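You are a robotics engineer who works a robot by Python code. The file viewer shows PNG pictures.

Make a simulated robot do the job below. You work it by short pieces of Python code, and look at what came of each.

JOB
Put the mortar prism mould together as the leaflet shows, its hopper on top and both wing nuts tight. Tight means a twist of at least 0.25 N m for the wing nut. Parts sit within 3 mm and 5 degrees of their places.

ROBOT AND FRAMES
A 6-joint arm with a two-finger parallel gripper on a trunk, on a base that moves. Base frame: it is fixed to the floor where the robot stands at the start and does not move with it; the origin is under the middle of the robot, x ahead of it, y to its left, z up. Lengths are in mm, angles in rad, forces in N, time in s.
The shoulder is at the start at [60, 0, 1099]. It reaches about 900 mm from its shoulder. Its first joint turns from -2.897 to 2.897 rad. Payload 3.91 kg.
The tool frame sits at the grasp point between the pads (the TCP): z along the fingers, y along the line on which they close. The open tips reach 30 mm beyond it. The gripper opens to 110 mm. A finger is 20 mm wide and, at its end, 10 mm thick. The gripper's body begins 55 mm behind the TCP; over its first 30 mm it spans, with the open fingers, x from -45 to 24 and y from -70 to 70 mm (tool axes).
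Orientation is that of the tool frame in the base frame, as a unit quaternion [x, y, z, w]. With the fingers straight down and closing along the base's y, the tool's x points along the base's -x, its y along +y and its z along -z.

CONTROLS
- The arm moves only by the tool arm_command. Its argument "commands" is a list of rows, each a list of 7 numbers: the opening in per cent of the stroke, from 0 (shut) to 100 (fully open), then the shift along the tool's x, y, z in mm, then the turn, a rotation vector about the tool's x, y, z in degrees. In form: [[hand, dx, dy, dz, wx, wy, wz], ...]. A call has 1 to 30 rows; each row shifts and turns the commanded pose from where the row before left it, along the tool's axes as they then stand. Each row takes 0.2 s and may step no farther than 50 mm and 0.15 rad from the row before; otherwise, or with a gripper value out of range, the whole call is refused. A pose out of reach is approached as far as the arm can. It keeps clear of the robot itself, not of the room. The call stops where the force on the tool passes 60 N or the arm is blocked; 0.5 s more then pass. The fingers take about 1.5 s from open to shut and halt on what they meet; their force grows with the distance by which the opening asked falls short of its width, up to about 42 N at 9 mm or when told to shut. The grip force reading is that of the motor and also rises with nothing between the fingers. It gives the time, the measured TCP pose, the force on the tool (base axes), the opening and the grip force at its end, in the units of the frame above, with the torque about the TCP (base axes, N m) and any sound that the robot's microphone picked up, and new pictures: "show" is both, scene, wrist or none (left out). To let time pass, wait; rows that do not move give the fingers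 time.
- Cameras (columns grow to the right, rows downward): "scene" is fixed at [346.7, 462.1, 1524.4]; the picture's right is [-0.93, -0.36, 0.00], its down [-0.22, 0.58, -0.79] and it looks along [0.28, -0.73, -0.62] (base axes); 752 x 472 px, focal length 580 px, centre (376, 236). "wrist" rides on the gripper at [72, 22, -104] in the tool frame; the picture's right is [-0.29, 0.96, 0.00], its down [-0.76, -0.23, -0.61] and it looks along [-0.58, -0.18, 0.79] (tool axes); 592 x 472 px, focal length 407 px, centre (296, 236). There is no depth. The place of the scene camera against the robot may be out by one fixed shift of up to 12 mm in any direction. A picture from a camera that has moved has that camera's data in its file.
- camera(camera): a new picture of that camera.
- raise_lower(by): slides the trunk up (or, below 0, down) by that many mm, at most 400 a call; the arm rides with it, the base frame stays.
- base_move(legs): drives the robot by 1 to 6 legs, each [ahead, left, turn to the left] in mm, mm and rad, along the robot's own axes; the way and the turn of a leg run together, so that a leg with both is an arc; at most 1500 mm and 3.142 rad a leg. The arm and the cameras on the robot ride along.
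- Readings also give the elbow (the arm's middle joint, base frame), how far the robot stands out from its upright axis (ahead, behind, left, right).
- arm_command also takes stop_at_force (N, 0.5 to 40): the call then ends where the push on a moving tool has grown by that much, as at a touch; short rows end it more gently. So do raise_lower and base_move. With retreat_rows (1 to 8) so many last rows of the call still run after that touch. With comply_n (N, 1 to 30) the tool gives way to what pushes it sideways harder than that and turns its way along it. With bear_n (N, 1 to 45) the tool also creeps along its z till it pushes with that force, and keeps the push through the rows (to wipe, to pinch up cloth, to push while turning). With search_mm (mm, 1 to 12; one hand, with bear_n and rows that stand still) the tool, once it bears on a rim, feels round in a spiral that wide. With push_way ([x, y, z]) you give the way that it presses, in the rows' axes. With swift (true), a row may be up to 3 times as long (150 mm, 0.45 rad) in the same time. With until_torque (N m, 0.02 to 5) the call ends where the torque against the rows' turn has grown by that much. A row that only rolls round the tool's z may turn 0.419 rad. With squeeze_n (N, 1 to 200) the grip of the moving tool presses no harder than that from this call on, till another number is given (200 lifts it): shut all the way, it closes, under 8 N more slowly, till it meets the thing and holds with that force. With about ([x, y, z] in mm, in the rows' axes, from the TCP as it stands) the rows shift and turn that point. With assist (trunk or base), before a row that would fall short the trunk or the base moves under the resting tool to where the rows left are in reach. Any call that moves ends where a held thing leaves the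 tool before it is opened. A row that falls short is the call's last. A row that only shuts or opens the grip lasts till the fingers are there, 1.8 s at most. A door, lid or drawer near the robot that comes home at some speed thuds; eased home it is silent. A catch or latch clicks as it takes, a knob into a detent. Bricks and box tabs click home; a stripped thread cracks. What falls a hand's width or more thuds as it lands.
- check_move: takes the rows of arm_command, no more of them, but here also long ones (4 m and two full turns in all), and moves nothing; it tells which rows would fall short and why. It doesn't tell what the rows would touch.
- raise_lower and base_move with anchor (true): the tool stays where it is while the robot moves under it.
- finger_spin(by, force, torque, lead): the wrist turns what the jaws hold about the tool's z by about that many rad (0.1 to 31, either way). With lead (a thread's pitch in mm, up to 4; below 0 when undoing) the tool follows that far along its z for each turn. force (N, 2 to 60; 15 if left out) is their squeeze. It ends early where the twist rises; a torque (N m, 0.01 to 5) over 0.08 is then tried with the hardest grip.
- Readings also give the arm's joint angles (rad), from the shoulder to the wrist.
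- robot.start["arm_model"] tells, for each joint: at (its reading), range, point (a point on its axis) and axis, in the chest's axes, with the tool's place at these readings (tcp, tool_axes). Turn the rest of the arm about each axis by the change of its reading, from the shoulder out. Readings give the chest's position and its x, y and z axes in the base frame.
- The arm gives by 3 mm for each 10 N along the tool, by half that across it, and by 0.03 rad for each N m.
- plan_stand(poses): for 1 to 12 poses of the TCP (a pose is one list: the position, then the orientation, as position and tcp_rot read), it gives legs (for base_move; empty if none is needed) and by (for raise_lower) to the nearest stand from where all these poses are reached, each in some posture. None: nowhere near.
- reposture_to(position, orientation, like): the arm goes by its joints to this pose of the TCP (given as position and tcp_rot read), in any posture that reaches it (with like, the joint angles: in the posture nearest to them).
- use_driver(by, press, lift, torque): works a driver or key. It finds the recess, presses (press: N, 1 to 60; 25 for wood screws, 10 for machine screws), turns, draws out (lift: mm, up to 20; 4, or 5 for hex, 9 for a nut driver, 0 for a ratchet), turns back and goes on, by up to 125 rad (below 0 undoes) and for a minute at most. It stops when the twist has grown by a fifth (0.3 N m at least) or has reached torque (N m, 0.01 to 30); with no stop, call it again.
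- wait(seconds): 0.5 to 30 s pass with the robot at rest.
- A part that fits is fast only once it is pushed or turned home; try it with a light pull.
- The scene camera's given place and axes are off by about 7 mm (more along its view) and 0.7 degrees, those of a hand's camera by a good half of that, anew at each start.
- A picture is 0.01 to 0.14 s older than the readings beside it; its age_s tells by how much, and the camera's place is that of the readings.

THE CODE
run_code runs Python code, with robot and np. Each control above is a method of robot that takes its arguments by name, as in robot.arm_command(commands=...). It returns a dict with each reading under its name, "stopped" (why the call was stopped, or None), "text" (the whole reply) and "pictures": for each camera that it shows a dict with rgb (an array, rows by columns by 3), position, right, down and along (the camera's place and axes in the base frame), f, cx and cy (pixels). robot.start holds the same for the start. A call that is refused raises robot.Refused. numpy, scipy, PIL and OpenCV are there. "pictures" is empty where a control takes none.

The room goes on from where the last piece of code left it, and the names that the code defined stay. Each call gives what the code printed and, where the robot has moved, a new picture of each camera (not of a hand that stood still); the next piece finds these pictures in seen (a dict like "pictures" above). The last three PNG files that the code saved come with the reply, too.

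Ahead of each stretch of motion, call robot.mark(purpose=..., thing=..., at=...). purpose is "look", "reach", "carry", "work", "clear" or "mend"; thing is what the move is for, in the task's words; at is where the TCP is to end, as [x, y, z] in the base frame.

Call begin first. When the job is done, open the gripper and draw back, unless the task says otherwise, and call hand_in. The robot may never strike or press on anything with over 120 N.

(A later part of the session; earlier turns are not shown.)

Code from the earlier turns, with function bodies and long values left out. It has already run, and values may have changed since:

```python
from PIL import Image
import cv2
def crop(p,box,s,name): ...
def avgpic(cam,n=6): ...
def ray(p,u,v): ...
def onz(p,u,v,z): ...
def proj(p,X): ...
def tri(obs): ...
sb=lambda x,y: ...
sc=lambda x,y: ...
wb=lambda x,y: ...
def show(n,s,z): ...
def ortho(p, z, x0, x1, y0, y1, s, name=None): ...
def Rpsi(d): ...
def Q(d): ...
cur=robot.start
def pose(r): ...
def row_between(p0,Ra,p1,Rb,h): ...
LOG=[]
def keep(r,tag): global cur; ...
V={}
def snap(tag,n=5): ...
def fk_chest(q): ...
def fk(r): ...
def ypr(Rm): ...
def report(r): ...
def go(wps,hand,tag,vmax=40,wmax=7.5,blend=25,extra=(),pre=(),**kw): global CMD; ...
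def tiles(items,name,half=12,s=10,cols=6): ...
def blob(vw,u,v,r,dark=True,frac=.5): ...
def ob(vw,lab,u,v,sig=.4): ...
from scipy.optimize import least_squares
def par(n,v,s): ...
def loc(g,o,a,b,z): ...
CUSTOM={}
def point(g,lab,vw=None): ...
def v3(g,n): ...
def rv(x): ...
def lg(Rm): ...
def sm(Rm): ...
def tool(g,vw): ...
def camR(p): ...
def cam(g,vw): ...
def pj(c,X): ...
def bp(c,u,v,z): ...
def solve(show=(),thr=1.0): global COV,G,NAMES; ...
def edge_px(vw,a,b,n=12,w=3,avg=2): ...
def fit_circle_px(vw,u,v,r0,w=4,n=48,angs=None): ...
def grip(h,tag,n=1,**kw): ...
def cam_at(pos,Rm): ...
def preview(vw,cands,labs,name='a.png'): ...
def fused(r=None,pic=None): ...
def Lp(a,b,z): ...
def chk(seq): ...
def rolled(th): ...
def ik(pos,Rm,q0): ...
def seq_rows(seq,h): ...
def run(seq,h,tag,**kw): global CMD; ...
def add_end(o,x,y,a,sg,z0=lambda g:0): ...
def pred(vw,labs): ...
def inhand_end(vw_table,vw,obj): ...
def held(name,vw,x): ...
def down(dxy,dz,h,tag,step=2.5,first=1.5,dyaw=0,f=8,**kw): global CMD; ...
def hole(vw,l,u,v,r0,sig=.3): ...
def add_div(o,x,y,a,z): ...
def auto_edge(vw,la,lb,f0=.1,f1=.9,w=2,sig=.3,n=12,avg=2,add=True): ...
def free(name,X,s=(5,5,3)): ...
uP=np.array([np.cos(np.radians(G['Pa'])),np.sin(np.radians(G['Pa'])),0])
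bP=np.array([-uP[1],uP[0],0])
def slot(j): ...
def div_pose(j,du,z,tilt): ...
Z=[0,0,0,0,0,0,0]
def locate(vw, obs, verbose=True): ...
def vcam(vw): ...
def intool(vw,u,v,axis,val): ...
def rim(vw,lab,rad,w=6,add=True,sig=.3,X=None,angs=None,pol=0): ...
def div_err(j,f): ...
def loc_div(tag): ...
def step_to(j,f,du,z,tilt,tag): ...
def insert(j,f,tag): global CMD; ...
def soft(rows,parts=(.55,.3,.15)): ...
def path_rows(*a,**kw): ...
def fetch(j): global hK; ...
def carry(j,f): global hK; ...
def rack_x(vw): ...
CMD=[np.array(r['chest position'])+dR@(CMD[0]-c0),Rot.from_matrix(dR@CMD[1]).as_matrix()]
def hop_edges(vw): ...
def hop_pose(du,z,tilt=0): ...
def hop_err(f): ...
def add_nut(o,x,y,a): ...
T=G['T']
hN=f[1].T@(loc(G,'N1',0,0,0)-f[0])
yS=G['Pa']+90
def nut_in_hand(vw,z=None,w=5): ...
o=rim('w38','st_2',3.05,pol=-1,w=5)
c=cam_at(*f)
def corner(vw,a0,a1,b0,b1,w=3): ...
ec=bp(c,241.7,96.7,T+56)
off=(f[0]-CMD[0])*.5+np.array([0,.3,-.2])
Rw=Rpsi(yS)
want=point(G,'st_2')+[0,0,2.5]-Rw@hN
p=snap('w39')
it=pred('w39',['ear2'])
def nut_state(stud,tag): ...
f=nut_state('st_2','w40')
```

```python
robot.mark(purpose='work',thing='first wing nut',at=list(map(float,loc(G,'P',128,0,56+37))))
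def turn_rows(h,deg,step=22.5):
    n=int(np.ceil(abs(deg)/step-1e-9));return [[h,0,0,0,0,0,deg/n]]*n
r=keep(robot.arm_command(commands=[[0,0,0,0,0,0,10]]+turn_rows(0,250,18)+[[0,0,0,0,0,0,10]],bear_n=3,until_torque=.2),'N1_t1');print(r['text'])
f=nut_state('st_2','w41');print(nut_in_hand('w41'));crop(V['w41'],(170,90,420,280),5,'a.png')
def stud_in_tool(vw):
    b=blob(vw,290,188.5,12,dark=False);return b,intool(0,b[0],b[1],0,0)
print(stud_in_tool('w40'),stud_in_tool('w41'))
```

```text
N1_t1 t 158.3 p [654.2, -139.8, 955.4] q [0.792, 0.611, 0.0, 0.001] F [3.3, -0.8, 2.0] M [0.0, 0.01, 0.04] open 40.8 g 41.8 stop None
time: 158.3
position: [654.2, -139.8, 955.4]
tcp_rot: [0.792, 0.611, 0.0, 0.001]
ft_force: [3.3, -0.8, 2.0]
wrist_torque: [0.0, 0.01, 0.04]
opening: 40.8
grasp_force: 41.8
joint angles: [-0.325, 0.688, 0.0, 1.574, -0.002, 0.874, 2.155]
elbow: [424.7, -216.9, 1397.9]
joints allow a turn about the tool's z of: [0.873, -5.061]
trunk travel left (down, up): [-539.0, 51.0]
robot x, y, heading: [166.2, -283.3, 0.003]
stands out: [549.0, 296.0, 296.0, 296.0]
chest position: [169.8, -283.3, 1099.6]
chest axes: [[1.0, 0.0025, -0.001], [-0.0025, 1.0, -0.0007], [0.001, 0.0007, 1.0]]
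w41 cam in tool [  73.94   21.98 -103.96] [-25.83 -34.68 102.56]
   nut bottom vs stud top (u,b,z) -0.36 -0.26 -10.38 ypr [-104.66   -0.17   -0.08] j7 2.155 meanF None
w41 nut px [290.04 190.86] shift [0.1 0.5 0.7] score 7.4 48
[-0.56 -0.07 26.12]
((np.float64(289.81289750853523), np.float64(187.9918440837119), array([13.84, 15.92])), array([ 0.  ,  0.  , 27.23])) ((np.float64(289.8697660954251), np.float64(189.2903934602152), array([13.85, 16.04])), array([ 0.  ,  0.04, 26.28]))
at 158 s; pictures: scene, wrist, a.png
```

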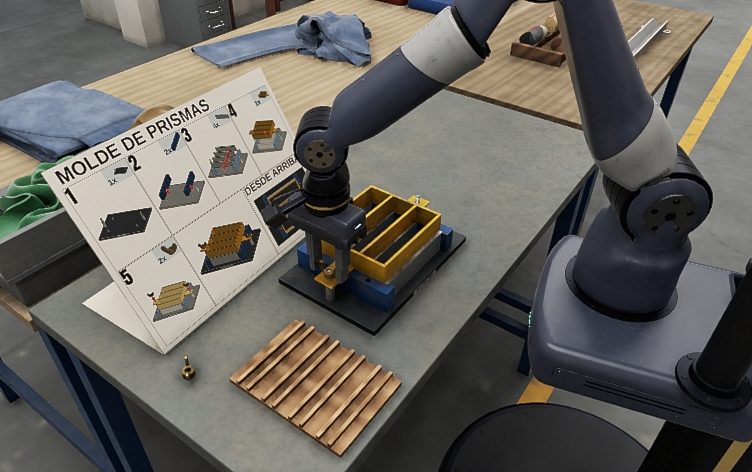

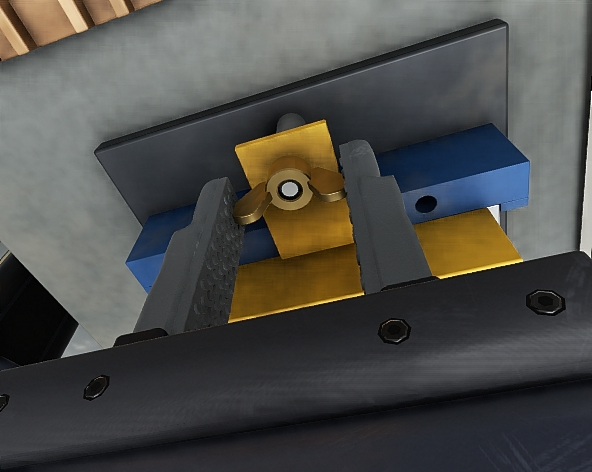

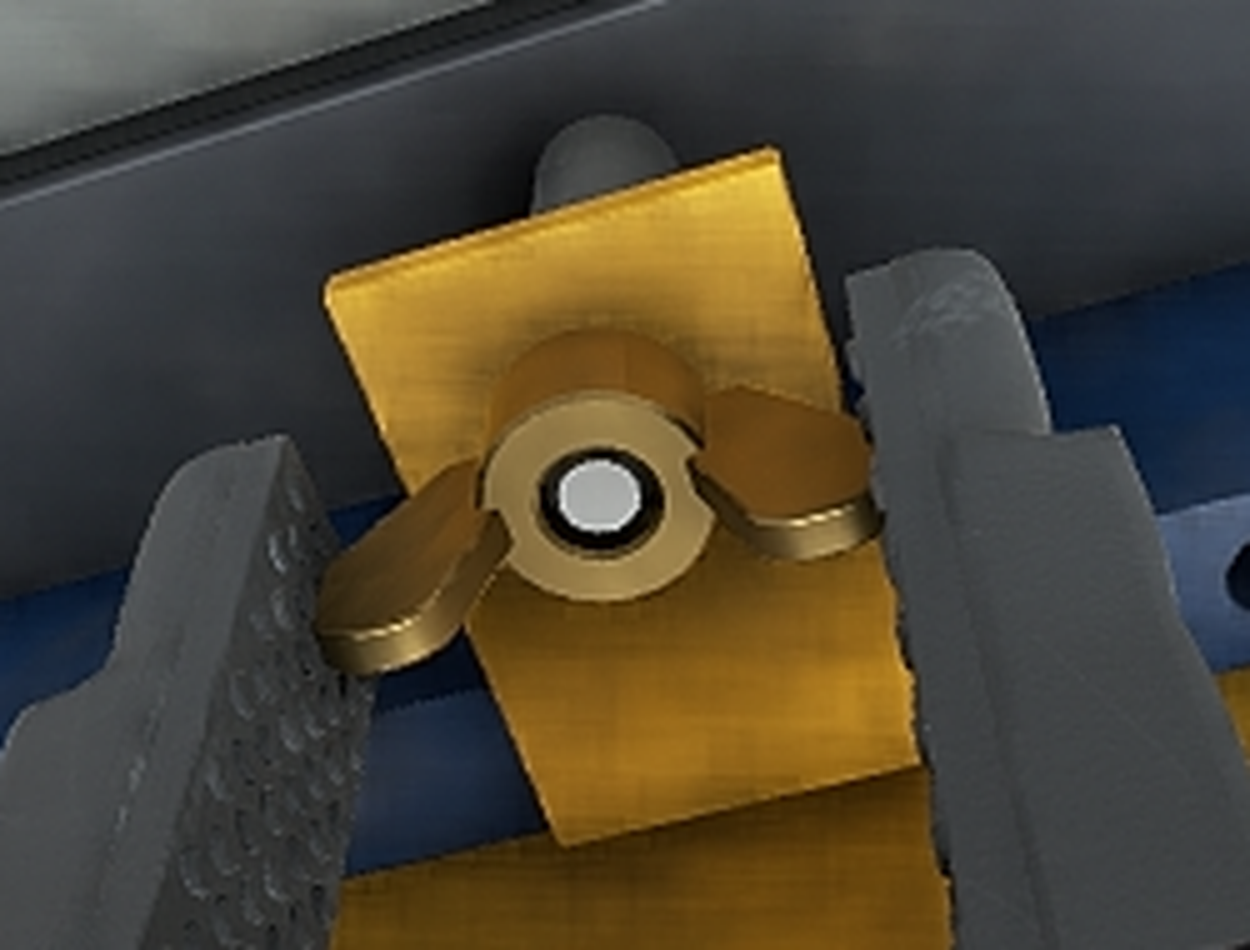

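```python
def ear_z():
    def res(x):
        out=[]
        for vw,zs,uv in(('w40',27.23,(170+342/5,90+240/5)),('w41',26.28,(170+780/5,90+160/5))):
            Rm=fused(V[vw]['r'],V[vw])[1];out+=list(pj(cam_at(-Rm@[0,0,zs],Rm),x)-uv)
        return out
    s=least_squares(res,[20,10,-14.]);print(s.x@uP,s.x@bP,s.x[2],s.fun)
ear_z()
print('nut bottom',26.28-37.2)
def regrip(tag,back=180,dz=.6):
    rows=[[44,0,0,0,0,0,0],[44,0,0,dz,0,0,-8]]+turn_rows(44,-(back-8),23.5)
    r=robot.arm_command(commands=rows);keep(r,tag);return r
def stroke(tag,deg=180,step=20,tq=.1):
    r=robot.arm_command(commands=[Z]+turn_rows(0,deg,step),until_torque=tq);keep(r,tag);print('   j7',r['joint angles'][6],[l for l in r['text'].split('\n') if 'sound' in l or 'heard' in l]);return r
regrip('N1_b1');f=nut_state('st_2','w42');crop(V['w42'],(170,90,420,280),5,'a.png')
```

```text
14.893448691245741 -18.277799312012593 -14.647442553775772 [-0.3  -0.31 -0.31  0.29]
nut bottom -10.920000000000002
N1_b1 t 161.0 p [653.4, -138.6, 953.9] q [-0.611, 0.792, -0.001, -0.002] F [-0.2, 0.4, -0.8] M [0.05, -0.02, 0.01] open 48.6 g 0.1 stop None
w42 cam in tool [  73.35   21.39 -104.06] [-25.78 -34.76 102.42]
   nut bottom vs stud top (u,b,z) -0.56 1.23 -11.85 ypr [75.37  0.09 -0.23] j7 -0.986 meanF None
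at 161 s; pictures: scene, wrist, a.png
```

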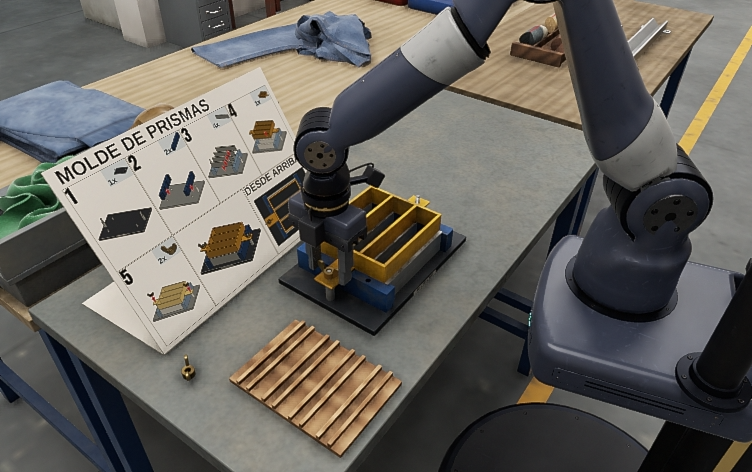

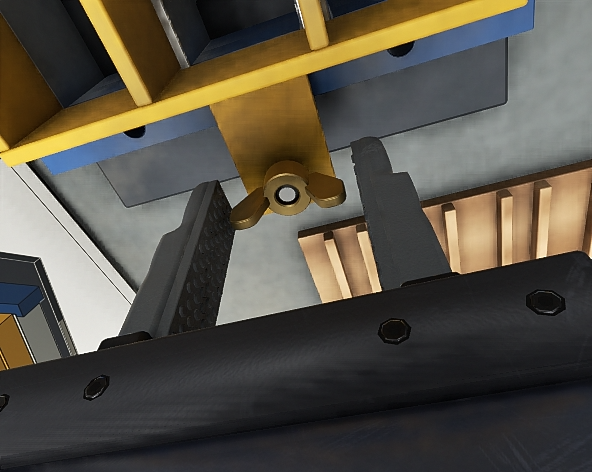

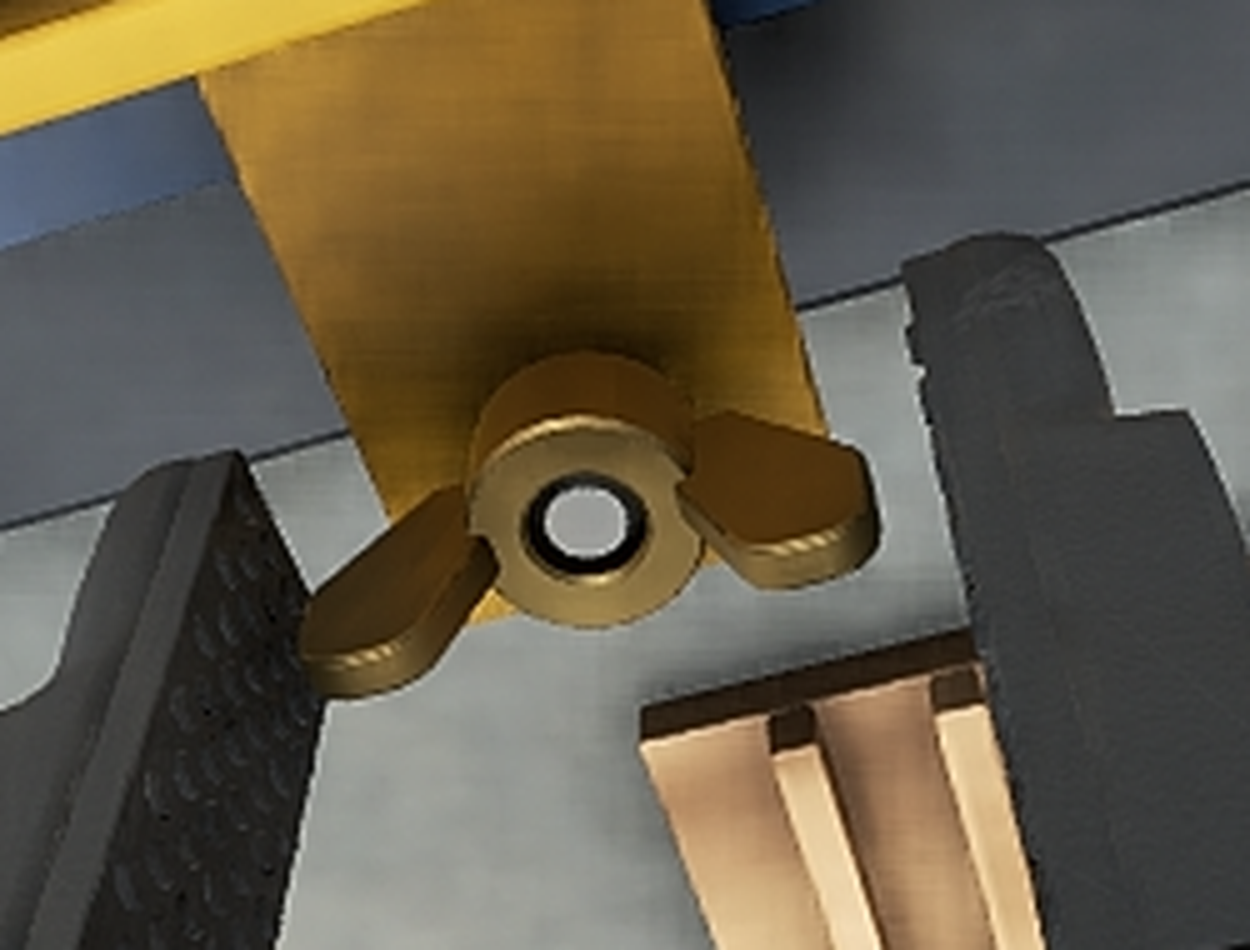

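```python
def stroke(tag,deg=180,step=20,tq=.1,pre=None):
    r=robot.arm_command(commands=(pre or [])+[Z]+turn_rows(0,deg,step),until_torque=tq);keep(r,tag);print('   j7',r['joint angles'][6],[l for l in r['text'].split('\n') if 'sound' in l or 'heard' in l]);return r
def stud_rel(vw):
    c=cam_at(np.zeros(3),np.eye(3));b=blob(vw,290,192,13,dark=False)
    f=fused(V[vw]['r'],V[vw]);o=rim(vw,'hub',8.75,w=6,add=False,X=f[0]+f[1]@[0,0,26],angs=np.linspace(0,360,48,endpoint=False))
    print('   stud top px',np.round(b[:2],2),'hub px',np.round(o[1:3],2),'stud over hub',round(intool(0,o[1],o[2],0,0)[2]-intool(0,b[0],b[1],0,0)[2],2),'hub z',round(intool(0,o[1],o[2],0,0)[2],2))
r=stroke('N1_s2',pre=[[41,0,-.9,0,0,0,0]]);nut_state('st_2','n1_2');stud_rel('n1_2')
for i in(3,4):
    if r['stopped'] or not 39.5<r['opening']<42: break
    regrip(f'N1_b{i}',dz=.55);r=stroke(f'N1_s{i}');nut_state('st_2',f'n1_{i}');stud_rel(f'n1_{i}')
crop(V[list(V)[-1]],(170,90,420,280),5,'a.png')
```

```text
N1_s2 t 164.0 p [654.5, -139.0, 954.6] q [0.792, 0.61, 0.0, 0.0] F [-0.8, 1.3, 0.2] M [0.08, -0.04, 0.03] open 40.7 g 41.6 stop None
   j7 2.15 []
n1_2 cam in tool [  73.62   22.65 -104.3 ] [-25.82 -34.79 102.52]
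   nut bottom vs stud top (u,b,z) -0.05 -0.34 -11.4 ypr [-104.75    0.03   -0.01] j7 2.15 meanF None
n1_2 hub px [289.55 192.71] shift [-0.2  3.  -0.5] score 5.5 48
   stud top px [289.59 191.89] hub px [289.55 192.71] stud over hub -0.57 hub z 23.91
N1_b3 t 166.7 p [654.5, -139.4, 954.3] q [-0.611, 0.792, -0.001, -0.002] F [0.1, -0.7, -1.0] M [0.0, 0.03, -0.03] open 48.5 g 0.0 stop None
N1_s3 t 169.3 p [654.3, -137.0, 951.8] q [0.792, 0.61, -0.001, -0.001] F [-1.0, 2.6, -1.1] M [-0.01, -0.05, 0.03] open 41.0 g 42.0 stop None
   j7 2.152 []
n1_3 cam in tool [  71.45   22.51 -104.99] [-25.81 -34.66 102.51]
   nut bottom vs stud top (u,b,z) 0.86 0.3 -13.95 ypr [-104.74    0.11    0.02] j7 2.152 meanF None
n1_3 hub px [289.95 194.91] shift [ 0.2  5.2 -0.5] score 5.8 48
   stud top px [289.88 195.05] hub px [289.95 194.91] stud over hub 0.08 hub z 22.32
N1_b4 t 172.0 p [654.8, -139.8, 953.3] q [-0.612, 0.791, -0.001, -0.001] F [0.5, -0.2, -0.4] M [0.0, 0.0, -0.02] open 48.4 g 0.2 stop None
N1_s4 t 174.7 p [655.0, -138.4, 951.4] q [0.792, 0.611, -0.001, 0.0] F [0.0, 2.4, -0.6] M [0.05, -0.01, 0.04] open 40.7 g 41.8 stop None
   j7 2.154 []
n1_4 cam in tool [  72.85   21.65 -105.54] [-25.77 -34.72 102.53]
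   nut bottom vs stud top (u,b,z) 0.46 -0.04 -14.04 ypr [-104.67    0.11   -0.08] j7 2.154 meanF None
n1_4 hub px [290.25 194.11] shift [ 0.5  4.4 -0.5] score 5.5 48
   stud top px [290.03 195.24] hub px [290.25 194.11] stud over hub 0.73 hub z 22.81
at 175 s; pictures: scene, wrist, a.png
```

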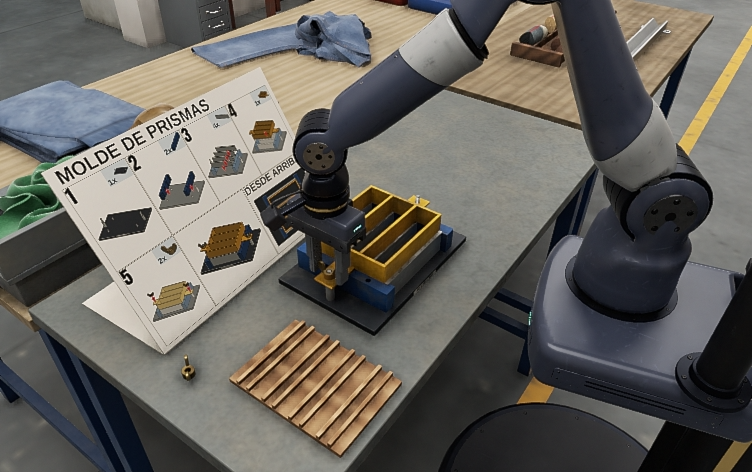

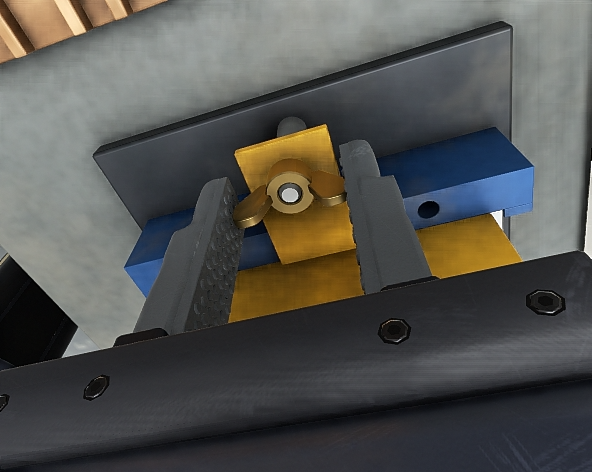

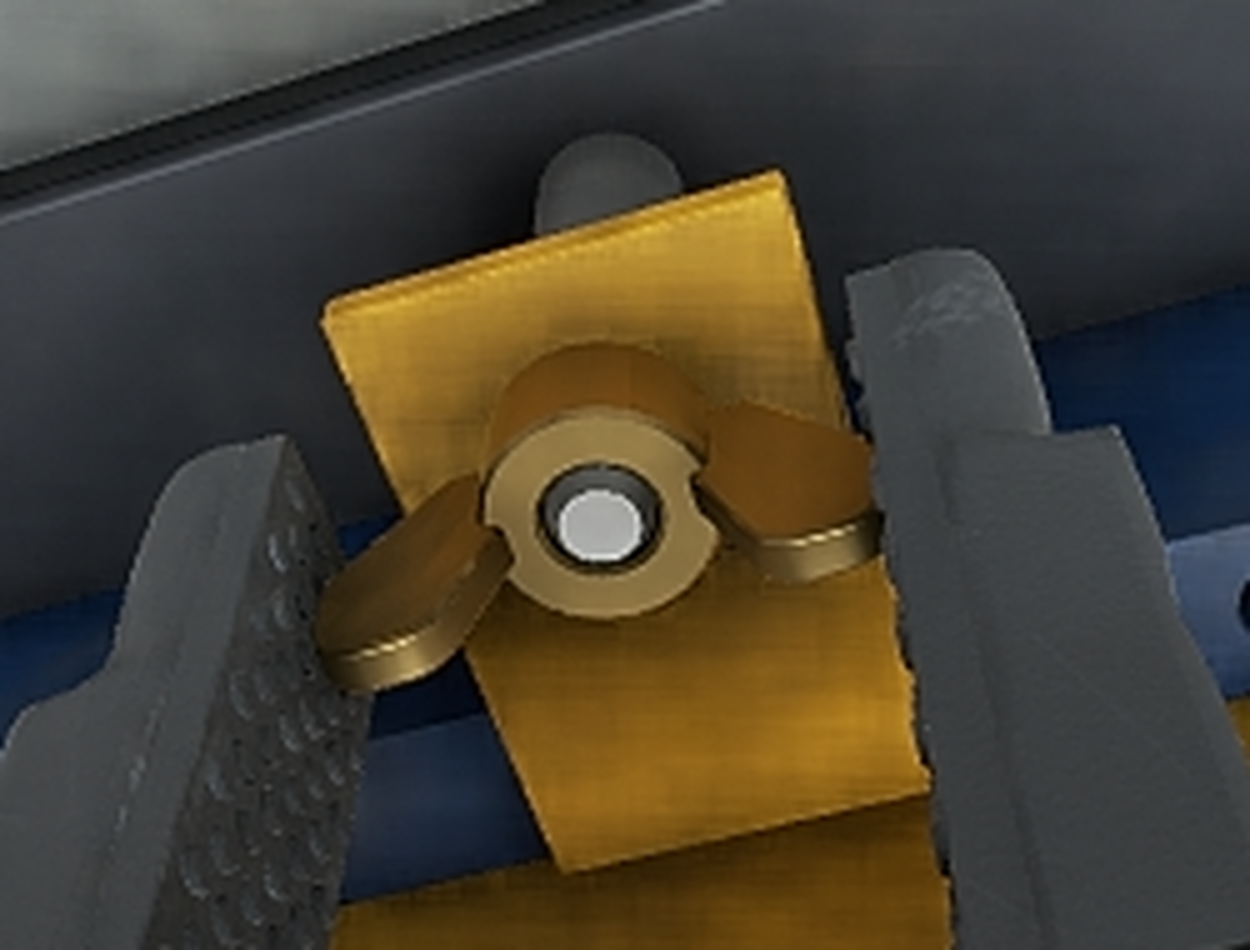

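```python
for i in range(5,10):
    regrip(f'N1_b{i}',dz=.4);r=stroke(f'N1_s{i}',step=12,tq=.1);nut_state('st_2',f'n1_{i}');stud_rel(f'n1_{i}')
    if r['stopped'] or not 39.5<r['opening']<42 or r['wrist_torque'][2]>.12: break
print(r['text'])
crop(V[list(V)[-1]],(170,90,420,280),5,'a.png')
```

```text
N1_b5 t 177.4 p [655.7, -139.8, 953.6] q [-0.613, 0.79, 0.0, -0.002] F [0.5, -0.2, -0.8] M [0.01, -0.01, 0.03] open 48.9 g 0.1 stop None
N1_s5 t 181.4 p [655.5, -137.7, 950.3] q [0.793, 0.61, 0.001, -0.001] F [-1.4, 5.2, 0.3] M [0.01, -0.11, 0.02] open 40.6 g 41.6 stop None
   j7 2.154 []
n1_5 cam in tool [  71.93   21.92 -105.61] [-25.78 -34.72 102.63]
   nut bottom vs stud top (u,b,z) 0.95 -0.61 -14.96 ypr [-104.88   -0.05    0.14] j7 2.154 meanF None
n1_5 hub px [290.35 194.71] shift [ 0.6  5.  -0.7] score 5.8 48
   stud top px [290.15 196.61] hub px [290.35 194.71] stud over hub 1.26 hub z 22.38
N1_b6 t 184.9 p [654.3, -139.3, 952.4] q [-0.611, 0.792, -0.001, -0.001] F [-0.6, 0.1, 0.0] M [-0.05, -0.01, -0.01] open 48.7 g 0.1 stop None
N1_s6 t 188.8 p [653.9, -139.1, 951.6] q [0.793, 0.61, -0.001, -0.001] F [-1.1, 3.5, -0.1] M [0.0, -0.06, 0.04] open 40.8 g 41.4 stop None
   j7 2.155 []
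n1_6 cam in tool [  73.02   23.15 -103.69] [-25.88 -34.75 102.6 ]
   nut bottom vs stud top (u,b,z) -0.21 -0.08 -14.81 ypr [-104.88    0.12   -0.02] j7 2.155 meanF None
n1_6 hub px [290.25 194.51] shift [ 0.5  4.8 -0.5] score 5.5 48
   stud top px [290.14 197.38] hub px [290.25 194.51] stud over hub 1.93 hub z 22.54
N1_b7 t 192.4 p [656.0, -139.4, 952.5] q [-0.611, 0.792, -0.003, -0.002] F [0.3, 0.5, 0.4] M [0.0, 0.0, -0.01] open 48.6 g 0.0 stop None
N1_s7 t 196.7 p [654.3, -138.3, 950.3] q [0.792, 0.61, 0.001, -0.001] F [-0.7, 2.8, -0.1] M [0.02, -0.03, 0.08] open 40.8 g 42.2 stop None
   j7 2.152 []
n1_7 cam in tool [  72.49   23.09 -105.21] [-25.74 -34.78 102.64]
   nut bottom vs stud top (u,b,z) 0.51 -0.21 -15.13 ypr [-104.83   -0.02    0.17] j7 2.152 meanF None
n1_7 hub px [290.25 193.31] shift [ 0.5  3.6 -0.7] score 5.2 48
   stud top px [290.07 197.  ] hub px [290.25 193.31] stud over hub 2.5 hub z 23.37
N1_b8 t 199.5 p [654.6, -138.4, 951.5] q [-0.611, 0.792, -0.001, -0.001] F [-0.5, 0.8, 0.0] M [-0.03, 0.01, 0.02] open 48.8 g 0.2 stop None
N1_s8 t 204.5 p [653.4, -138.9, 950.9] q [0.596, 0.803, -0.002, 0.0] F [-2.5, 1.6, 0.6] M [0.08, 0.01, -0.08] open 40.5 g 42.3 stop stopped in row 14: the torque grew by the amount asked; the commanded pose is now the measured one
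   j7 1.606 []
n1_8 cam in tool [  71.41   23.54 -103.85] [-25.83 -34.6  102.57]
   nut bottom vs stud top (u,b,z) -0.55 -0.05 -15.52 ypr [-73.19   0.08  -0.16] j7 1.606 meanF None
n1_8 hub px [289.75 192.71] shift [-0.   3.  -0.5] score 6.1 48
   stud top px [289.47 197.47] hub px [289.75 192.71] stud over hub 3.22 hub z 23.88
time: 204.5
position: [653.4, -138.9, 950.9]
tcp_rot: [0.596, 0.803, -0.002, 0.0]
ft_force: [-2.5, 1.6, 0.6]
wrist_torque: [0.08, 0.01, -0.08]
opening: 40.5
grasp_force: 42.3
joint angles: [-0.323, 0.702, 0.0, 1.574, -0.002, 0.867, 1.606]
elbow: [430.7, -216.1, 1395.4]
joints allow a turn about the tool's z of: [1.396, -4.538]
trunk travel left (down, up): [-539.0, 51.0]
robot x, y, heading: [166.2, -283.3, 0.003]
stands out: [547.0, 296.0, 296.0, 296.0]
chest position: [169.8, -282.8, 1098.2]
chest axes: [[1.0, 0.0026, -0.0007], [-0.0026, 1.0, -0.001], [0.0007, 0.001, 1.0]]
stopped in row 14: the torque grew by the amount asked; the commanded pose is now the measured one
at 204 s; pictures: scene, wrist, a.png
```

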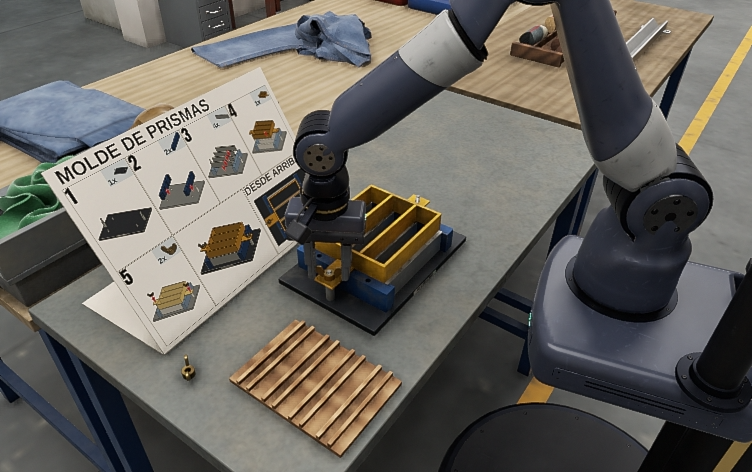

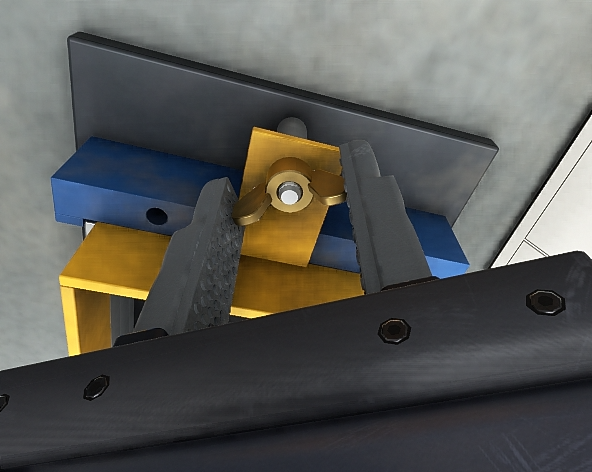

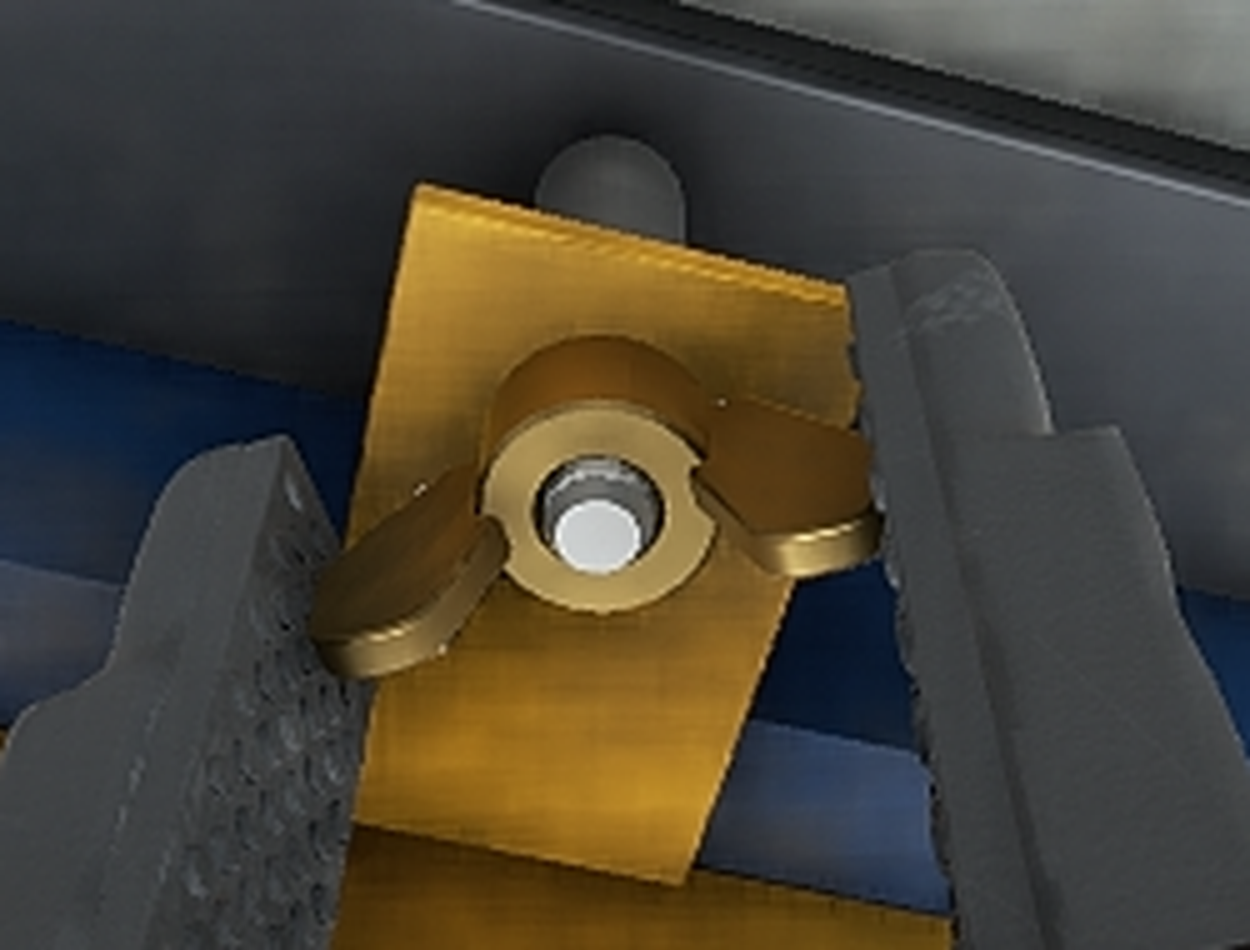

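```python
r=keep(robot.arm_command(commands=[[0,0,0,0,0,0,.3]]*5+[Z],until_torque=.5),'N1_tight1');print(r['text'])
```

```text
N1_tight1 t 205.7 p [653.3, -138.9, 950.9] q [0.602, 0.798, -0.001, 0.001] F [2.5, 0.0, 1.2] M [0.03, 0.02, 0.12] open 40.5 g 41.6 stop None
time: 205.7
position: [653.3, -138.9, 950.9]
tcp_rot: [0.602, 0.798, -0.001, 0.001]
ft_force: [2.5, 0.0, 1.2]
wrist_torque: [0.03, 0.02, 0.12]
opening: 40.5
grasp_force: 41.6
joint angles: [-0.325, 0.7, 0.0, 1.574, -0.003, 0.866, 1.623]
elbow: [430.3, -216.0, 1396.4]
joints allow a turn about the tool's z of: [1.396, -4.538]
trunk travel left (down, up): [-539.0, 51.0]
robot x, y, heading: [166.2, -283.4, 0.003]
stands out: [546.0, 296.0, 296.0, 296.0]
chest position: [170.1, -283.0, 1098.2]
chest axes: [[1.0, 0.0025, -0.001], [-0.0025, 1.0, -0.0008], [0.001, 0.0008, 1.0]]
at 206 s; pictures: scene, wrist
```

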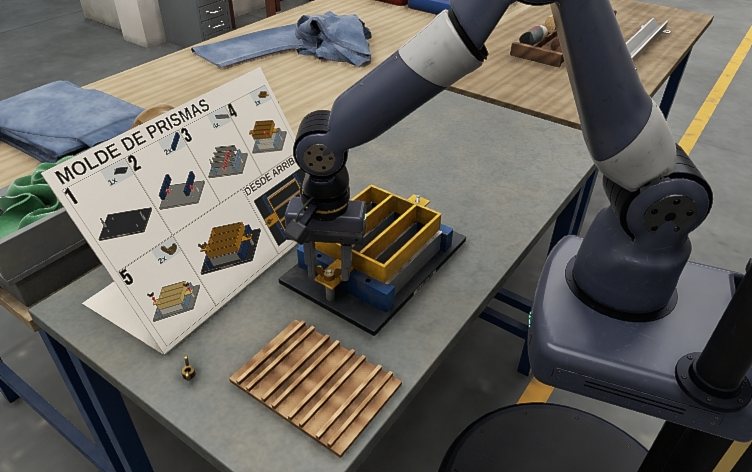

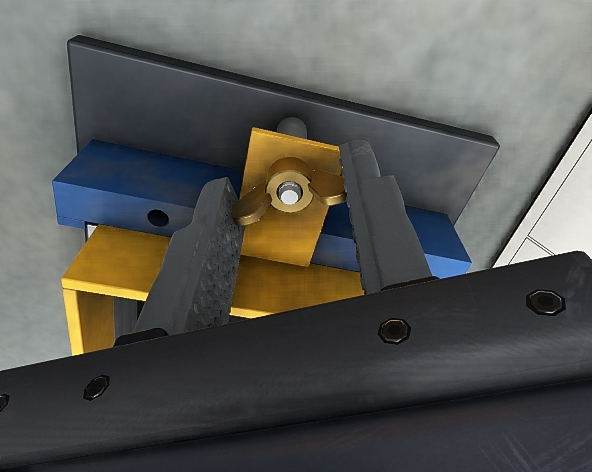

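```python
def tighten(tag,target=.38,first=3,n=8):
    hist=[(0,cur['wrist_torque'][2])];d=first;tot=0
    for i in range(n):
        m=cur['wrist_torque'][2];nr=max(3,int(np.ceil(d/2.5)))
        if cur['joint angles'][6]+np.radians(d)>2.95: print('joint limit');break
        r=keep(robot.arm_command(commands=[[0,0,0,0,0,0,d/nr]]*nr,until_torque=float(max(.1,.55-m))),f'{tag}{i}');tot+=d
        m2=r['wrist_torque'][2];hist.append((tot,m2));print('   turned',round(tot,1),'j7',r['joint angles'][6],'Mz',m2,r.get('sound'))
        if r['stopped'] or m2>=target or not 39.5<r['opening']<42: break
        slope=max((m2-m)/d,0)+.03/d
        d=float(np.clip((target+.04-m2)/slope,1.5,min(20,2.5*d)))
    return hist
tighten('N1_tight');nut_state('st_2','n1_t');stud_rel('n1_t');crop(V['n1_t'],(170,90,420,280),5,'a.png');print(cur['text'])
```

```text
N1_tight0 t 206.6 p [653.3, -138.8, 950.9] q [0.623, 0.783, -0.002, 0.001] F [1.1, -1.2, 1.7] M [0.05, -0.01, 0.09] open 40.5 g 42.2 stop None
   turned 3 j7 1.674 Mz 0.09 None
N1_tight1 t 207.6 p [653.4, -138.8, 950.9] q [0.672, 0.74, -0.001, 0.002] F [1.2, -2.1, 0.7] M [0.01, -0.06, 0.08] open 40.5 g 41.8 stop None
   turned 10.5 j7 1.805 Mz 0.08 None
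N1_tight2 t 209.5 p [653.4, -138.9, 950.8] q [0.785, 0.62, -0.001, 0.001] F [1.9, -0.1, 0.2] M [0.02, 0.01, 0.15] open 40.5 g 41.4 stop None
   turned 29.2 j7 2.133 Mz 0.15 None
N1_tight3 t 211.4 p [653.5, -138.9, 950.8] q [0.88, 0.475, -0.001, 0.0] F [0.0, 2.0, -0.1] M [0.0, -0.04, 0.07] open 40.5 g 42.1 stop None
   turned 49.2 j7 2.478 Mz 0.07 None
N1_tight4 t 213.2 p [653.5, -138.9, 950.7] q [0.949, 0.315, -0.002, 0.001] F [-1.2, 1.7, -1.1] M [0.01, 0.04, 0.11] open 40.5 g 42.0 stop None
   turned 69.2 j7 2.827 Mz 0.11 None
joint limit
n1_t cam in tool [  74.1    23.88 -103.31] [-25.67 -34.69 102.63]
   nut bottom vs stud top (u,b,z) -0.55 -0.04 -15.97 ypr [-143.3     0.16   -0.15] j7 2.827 meanF None
n1_t hub px [290.15 192.81] shift [ 0.4  3.1 -0.7] score 3.3 48
   stud top px [289.28 193.36] hub px [290.15 192.81] stud over hub 0.22 hub z 23.73
time: 213.2
position: [653.5, -138.9, 950.7]
tcp_rot: [0.949, 0.315, -0.002, 0.001]
ft_force: [-1.2, 1.7, -1.1]
wrist_torque: [0.01, 0.04, 0.11]
opening: 40.5
grasp_force: 42.0
joint angles: [-0.323, 0.703, 0.0, 1.573, 0.0, 0.869, 2.827]
elbow: [429.5, -216.4, 1397.2]
joints allow a turn about the tool's z of: [0.175, -5.76]
trunk travel left (down, up): [-539.0, 51.0]
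robot x, y, heading: [166.2, -283.3, 0.003]
stands out: [582.0, 296.0, 296.0, 296.0]
chest position: [169.8, -282.7, 1098.1]
chest axes: [[1.0, 0.0026, -0.0008], [-0.0026, 1.0, -0.001], [0.0008, 0.001, 1.0]]
at 213 s; pictures: scene, wrist, a.png
```

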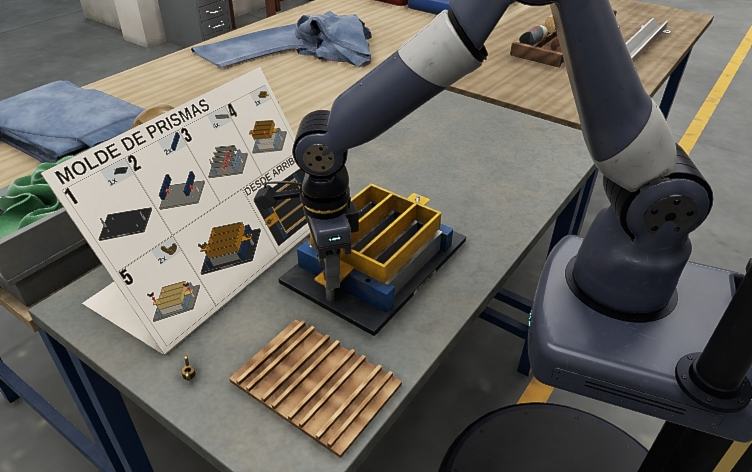

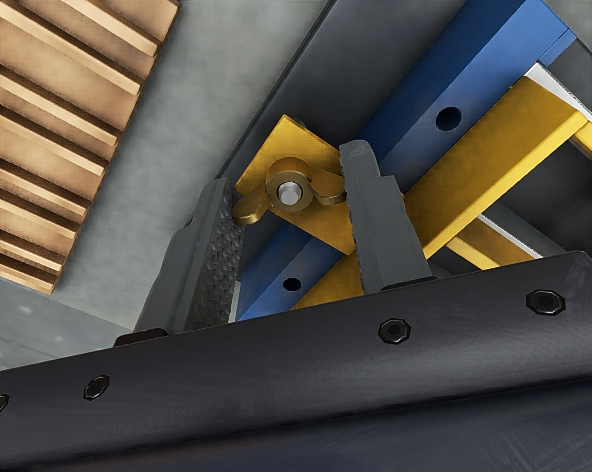

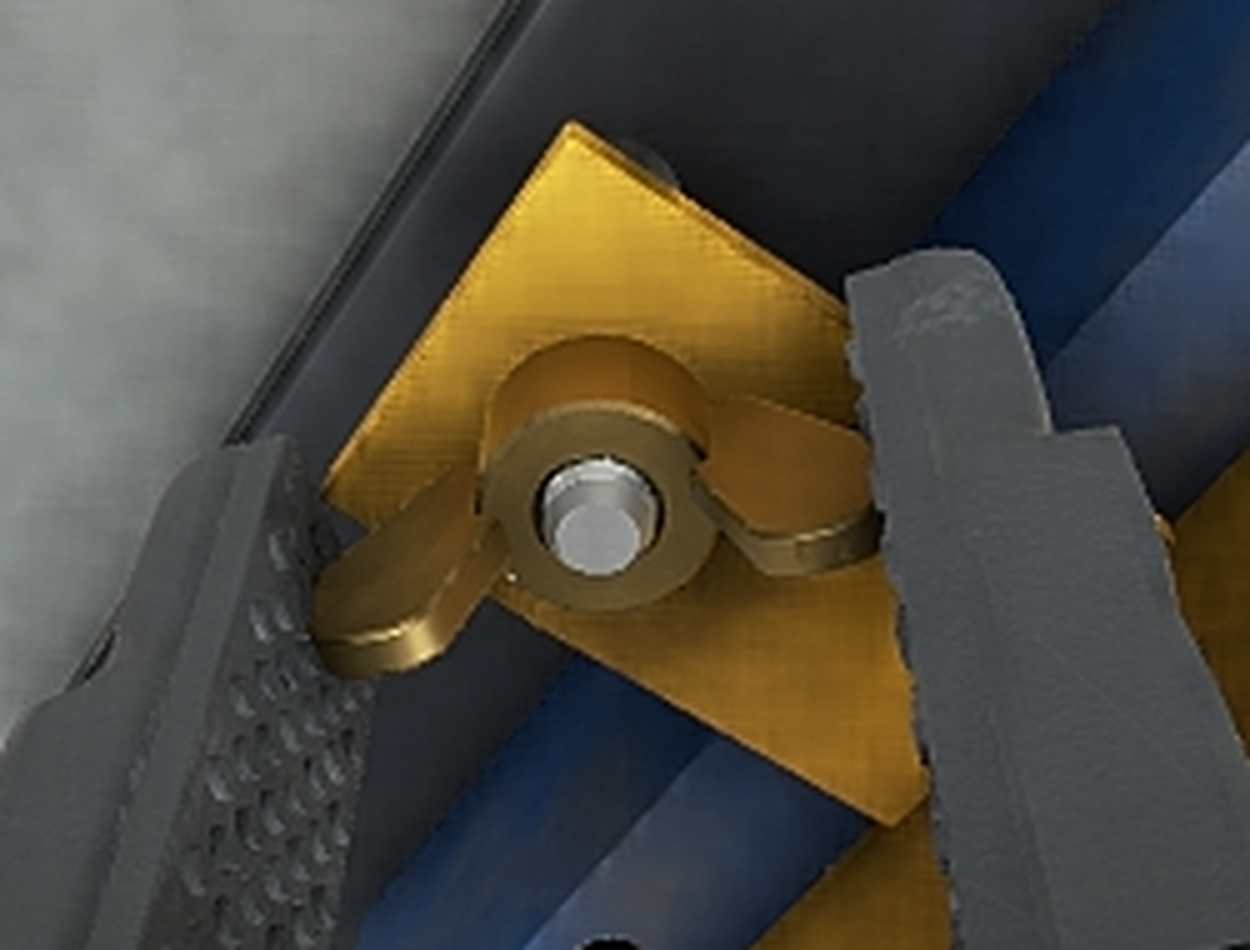

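```python
V['S45']=avgpic('scene',8)
a=Image.fromarray(V['S34']['rgb']).crop((355,170,470,290)).resize((736,768),Image.LANCZOS);b=Image.fromarray(V['S45']['rgb']).crop((355,170,470,290)).resize((736,768),Image.LANCZOS)
s=Image.new('RGB',(1480,768));s.paste(a,(0,0));s.paste(b,(744,0));s.save('a.png')
for n,(a_,b_) in dict(Ma=(84.8,-74.8),Mb=(-84.8,-74.8),Mc=(-84.8,74.8),Md=(84.8,74.8)).items(): CUSTOM[n]=(lambda a_,b_:lambda g,vw:loc(g,'P',a_,b_,52+35))(a_,b_)
def shift(A,B,box):
    x0,y0,x1,y1=box;a=cv2.resize(A[y0:y1,x0:x1].astype(np.float32),None,fx=10,fy=10,interpolation=cv2.INTER_CUBIC);b=cv2.resize(B[y0-5:y1+5,x0-5:x1+5].astype(np.float32),None,fx=10,fy=10,interpolation=cv2.INTER_CUBIC)
    m=cv2.matchTemplate(b,a,cv2.TM_CCOEFF_NORMED);_,mx,_,l=cv2.minMaxLoc(m);return (l[0]-50)/10,(l[1]-50)/10,round(mx,2)
for t_,r in LOG:
    if t_.startswith('N1_') and 'scene' in r['pictures']: print(t_,shift(V['S34']['rgb'],r['pictures']['scene']['rgb'],(432,208,446,221)))
print('now',shift(V['S34']['rgb'],V['S45']['rgb'],(432,208,446,221)))
```

```text
now (-0.4, -1.6, 0.97)
at 213 s; pictures: a.png
```

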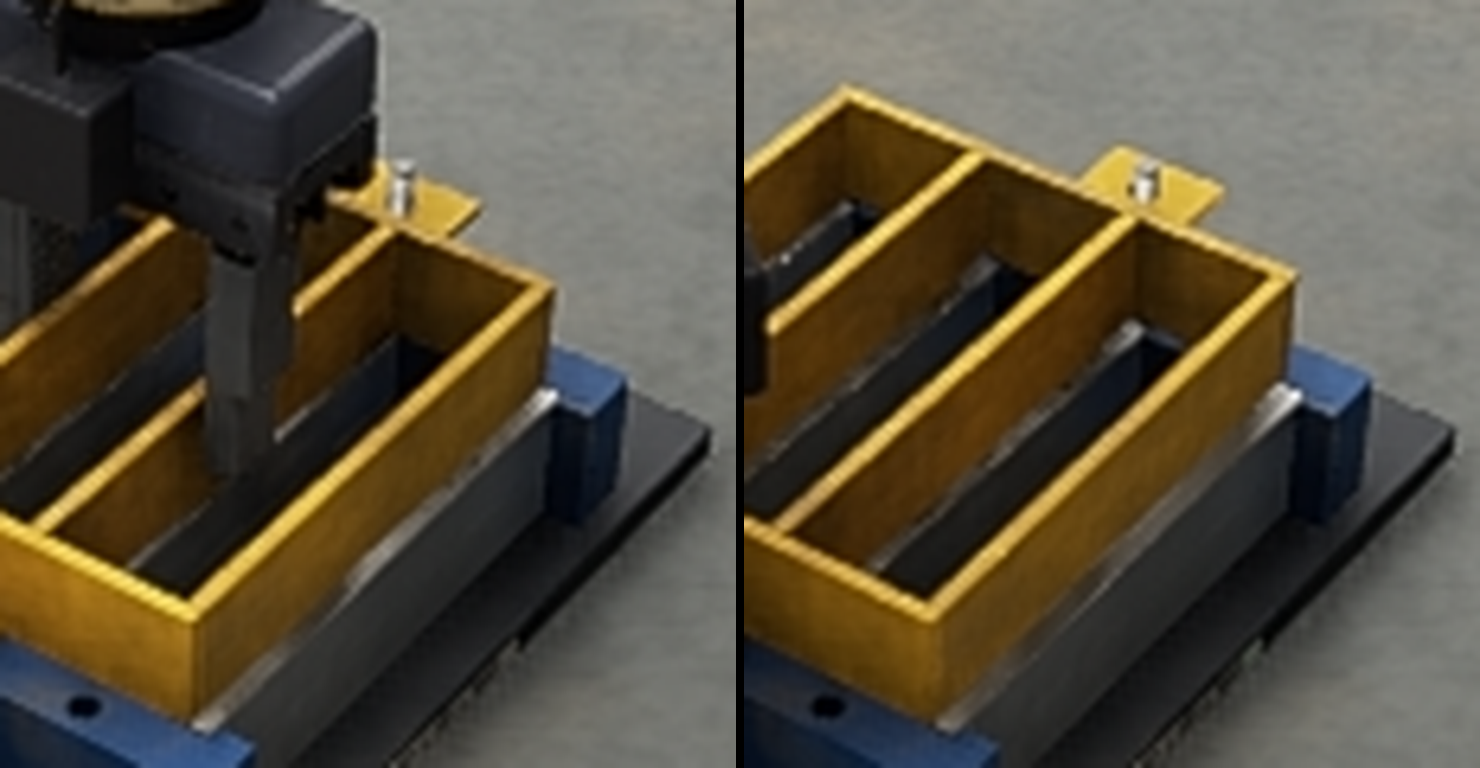

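```python
robot.mark(purpose='mend',thing='first wing nut',at=list(map(float,cur['position'])))
keep(robot.arm_command(commands=turn_rows(0,-78,13)),'N1_ease');print(cur['joint angles'])
def hop_shift(tag):
    V[tag]=avgpic('scene',6)
    print(tag,{n:shift(V[ref]['rgb'],V[tag]['rgb'],box) for n,ref,box in(('right-near','S34',(432,208,446,221)),('right-far','S35',(363,181,380,192)),('left-near','S34',(378,259,392,272)),('left-far','S35',(311,227,322,238)))})
hop_shift('S46');crop(V['S46'],(270,150,480,330),7,'a.png')
```

```text
N1_ease t 214.7 p [653.3, -138.9, 951.0] q [0.544, 0.839, -0.001, 0.001] F [-0.9, 2.9, -0.2] M [-0.02, -0.04, -0.09] open 40.5 g 42.4 stop None
[-0.325, 0.702, 0.0, 1.574, -0.003, 0.866, 1.478]
S46 {'right-near': (-0.5, -0.4, 0.96), 'right-far': (0.0, -0.6, 0.98), 'left-near': (-0.4, 0.1, 0.98), 'left-far': (-4.0, -5.0, 0.49)}
at 215 s; pictures: scene, wrist, a.png
```

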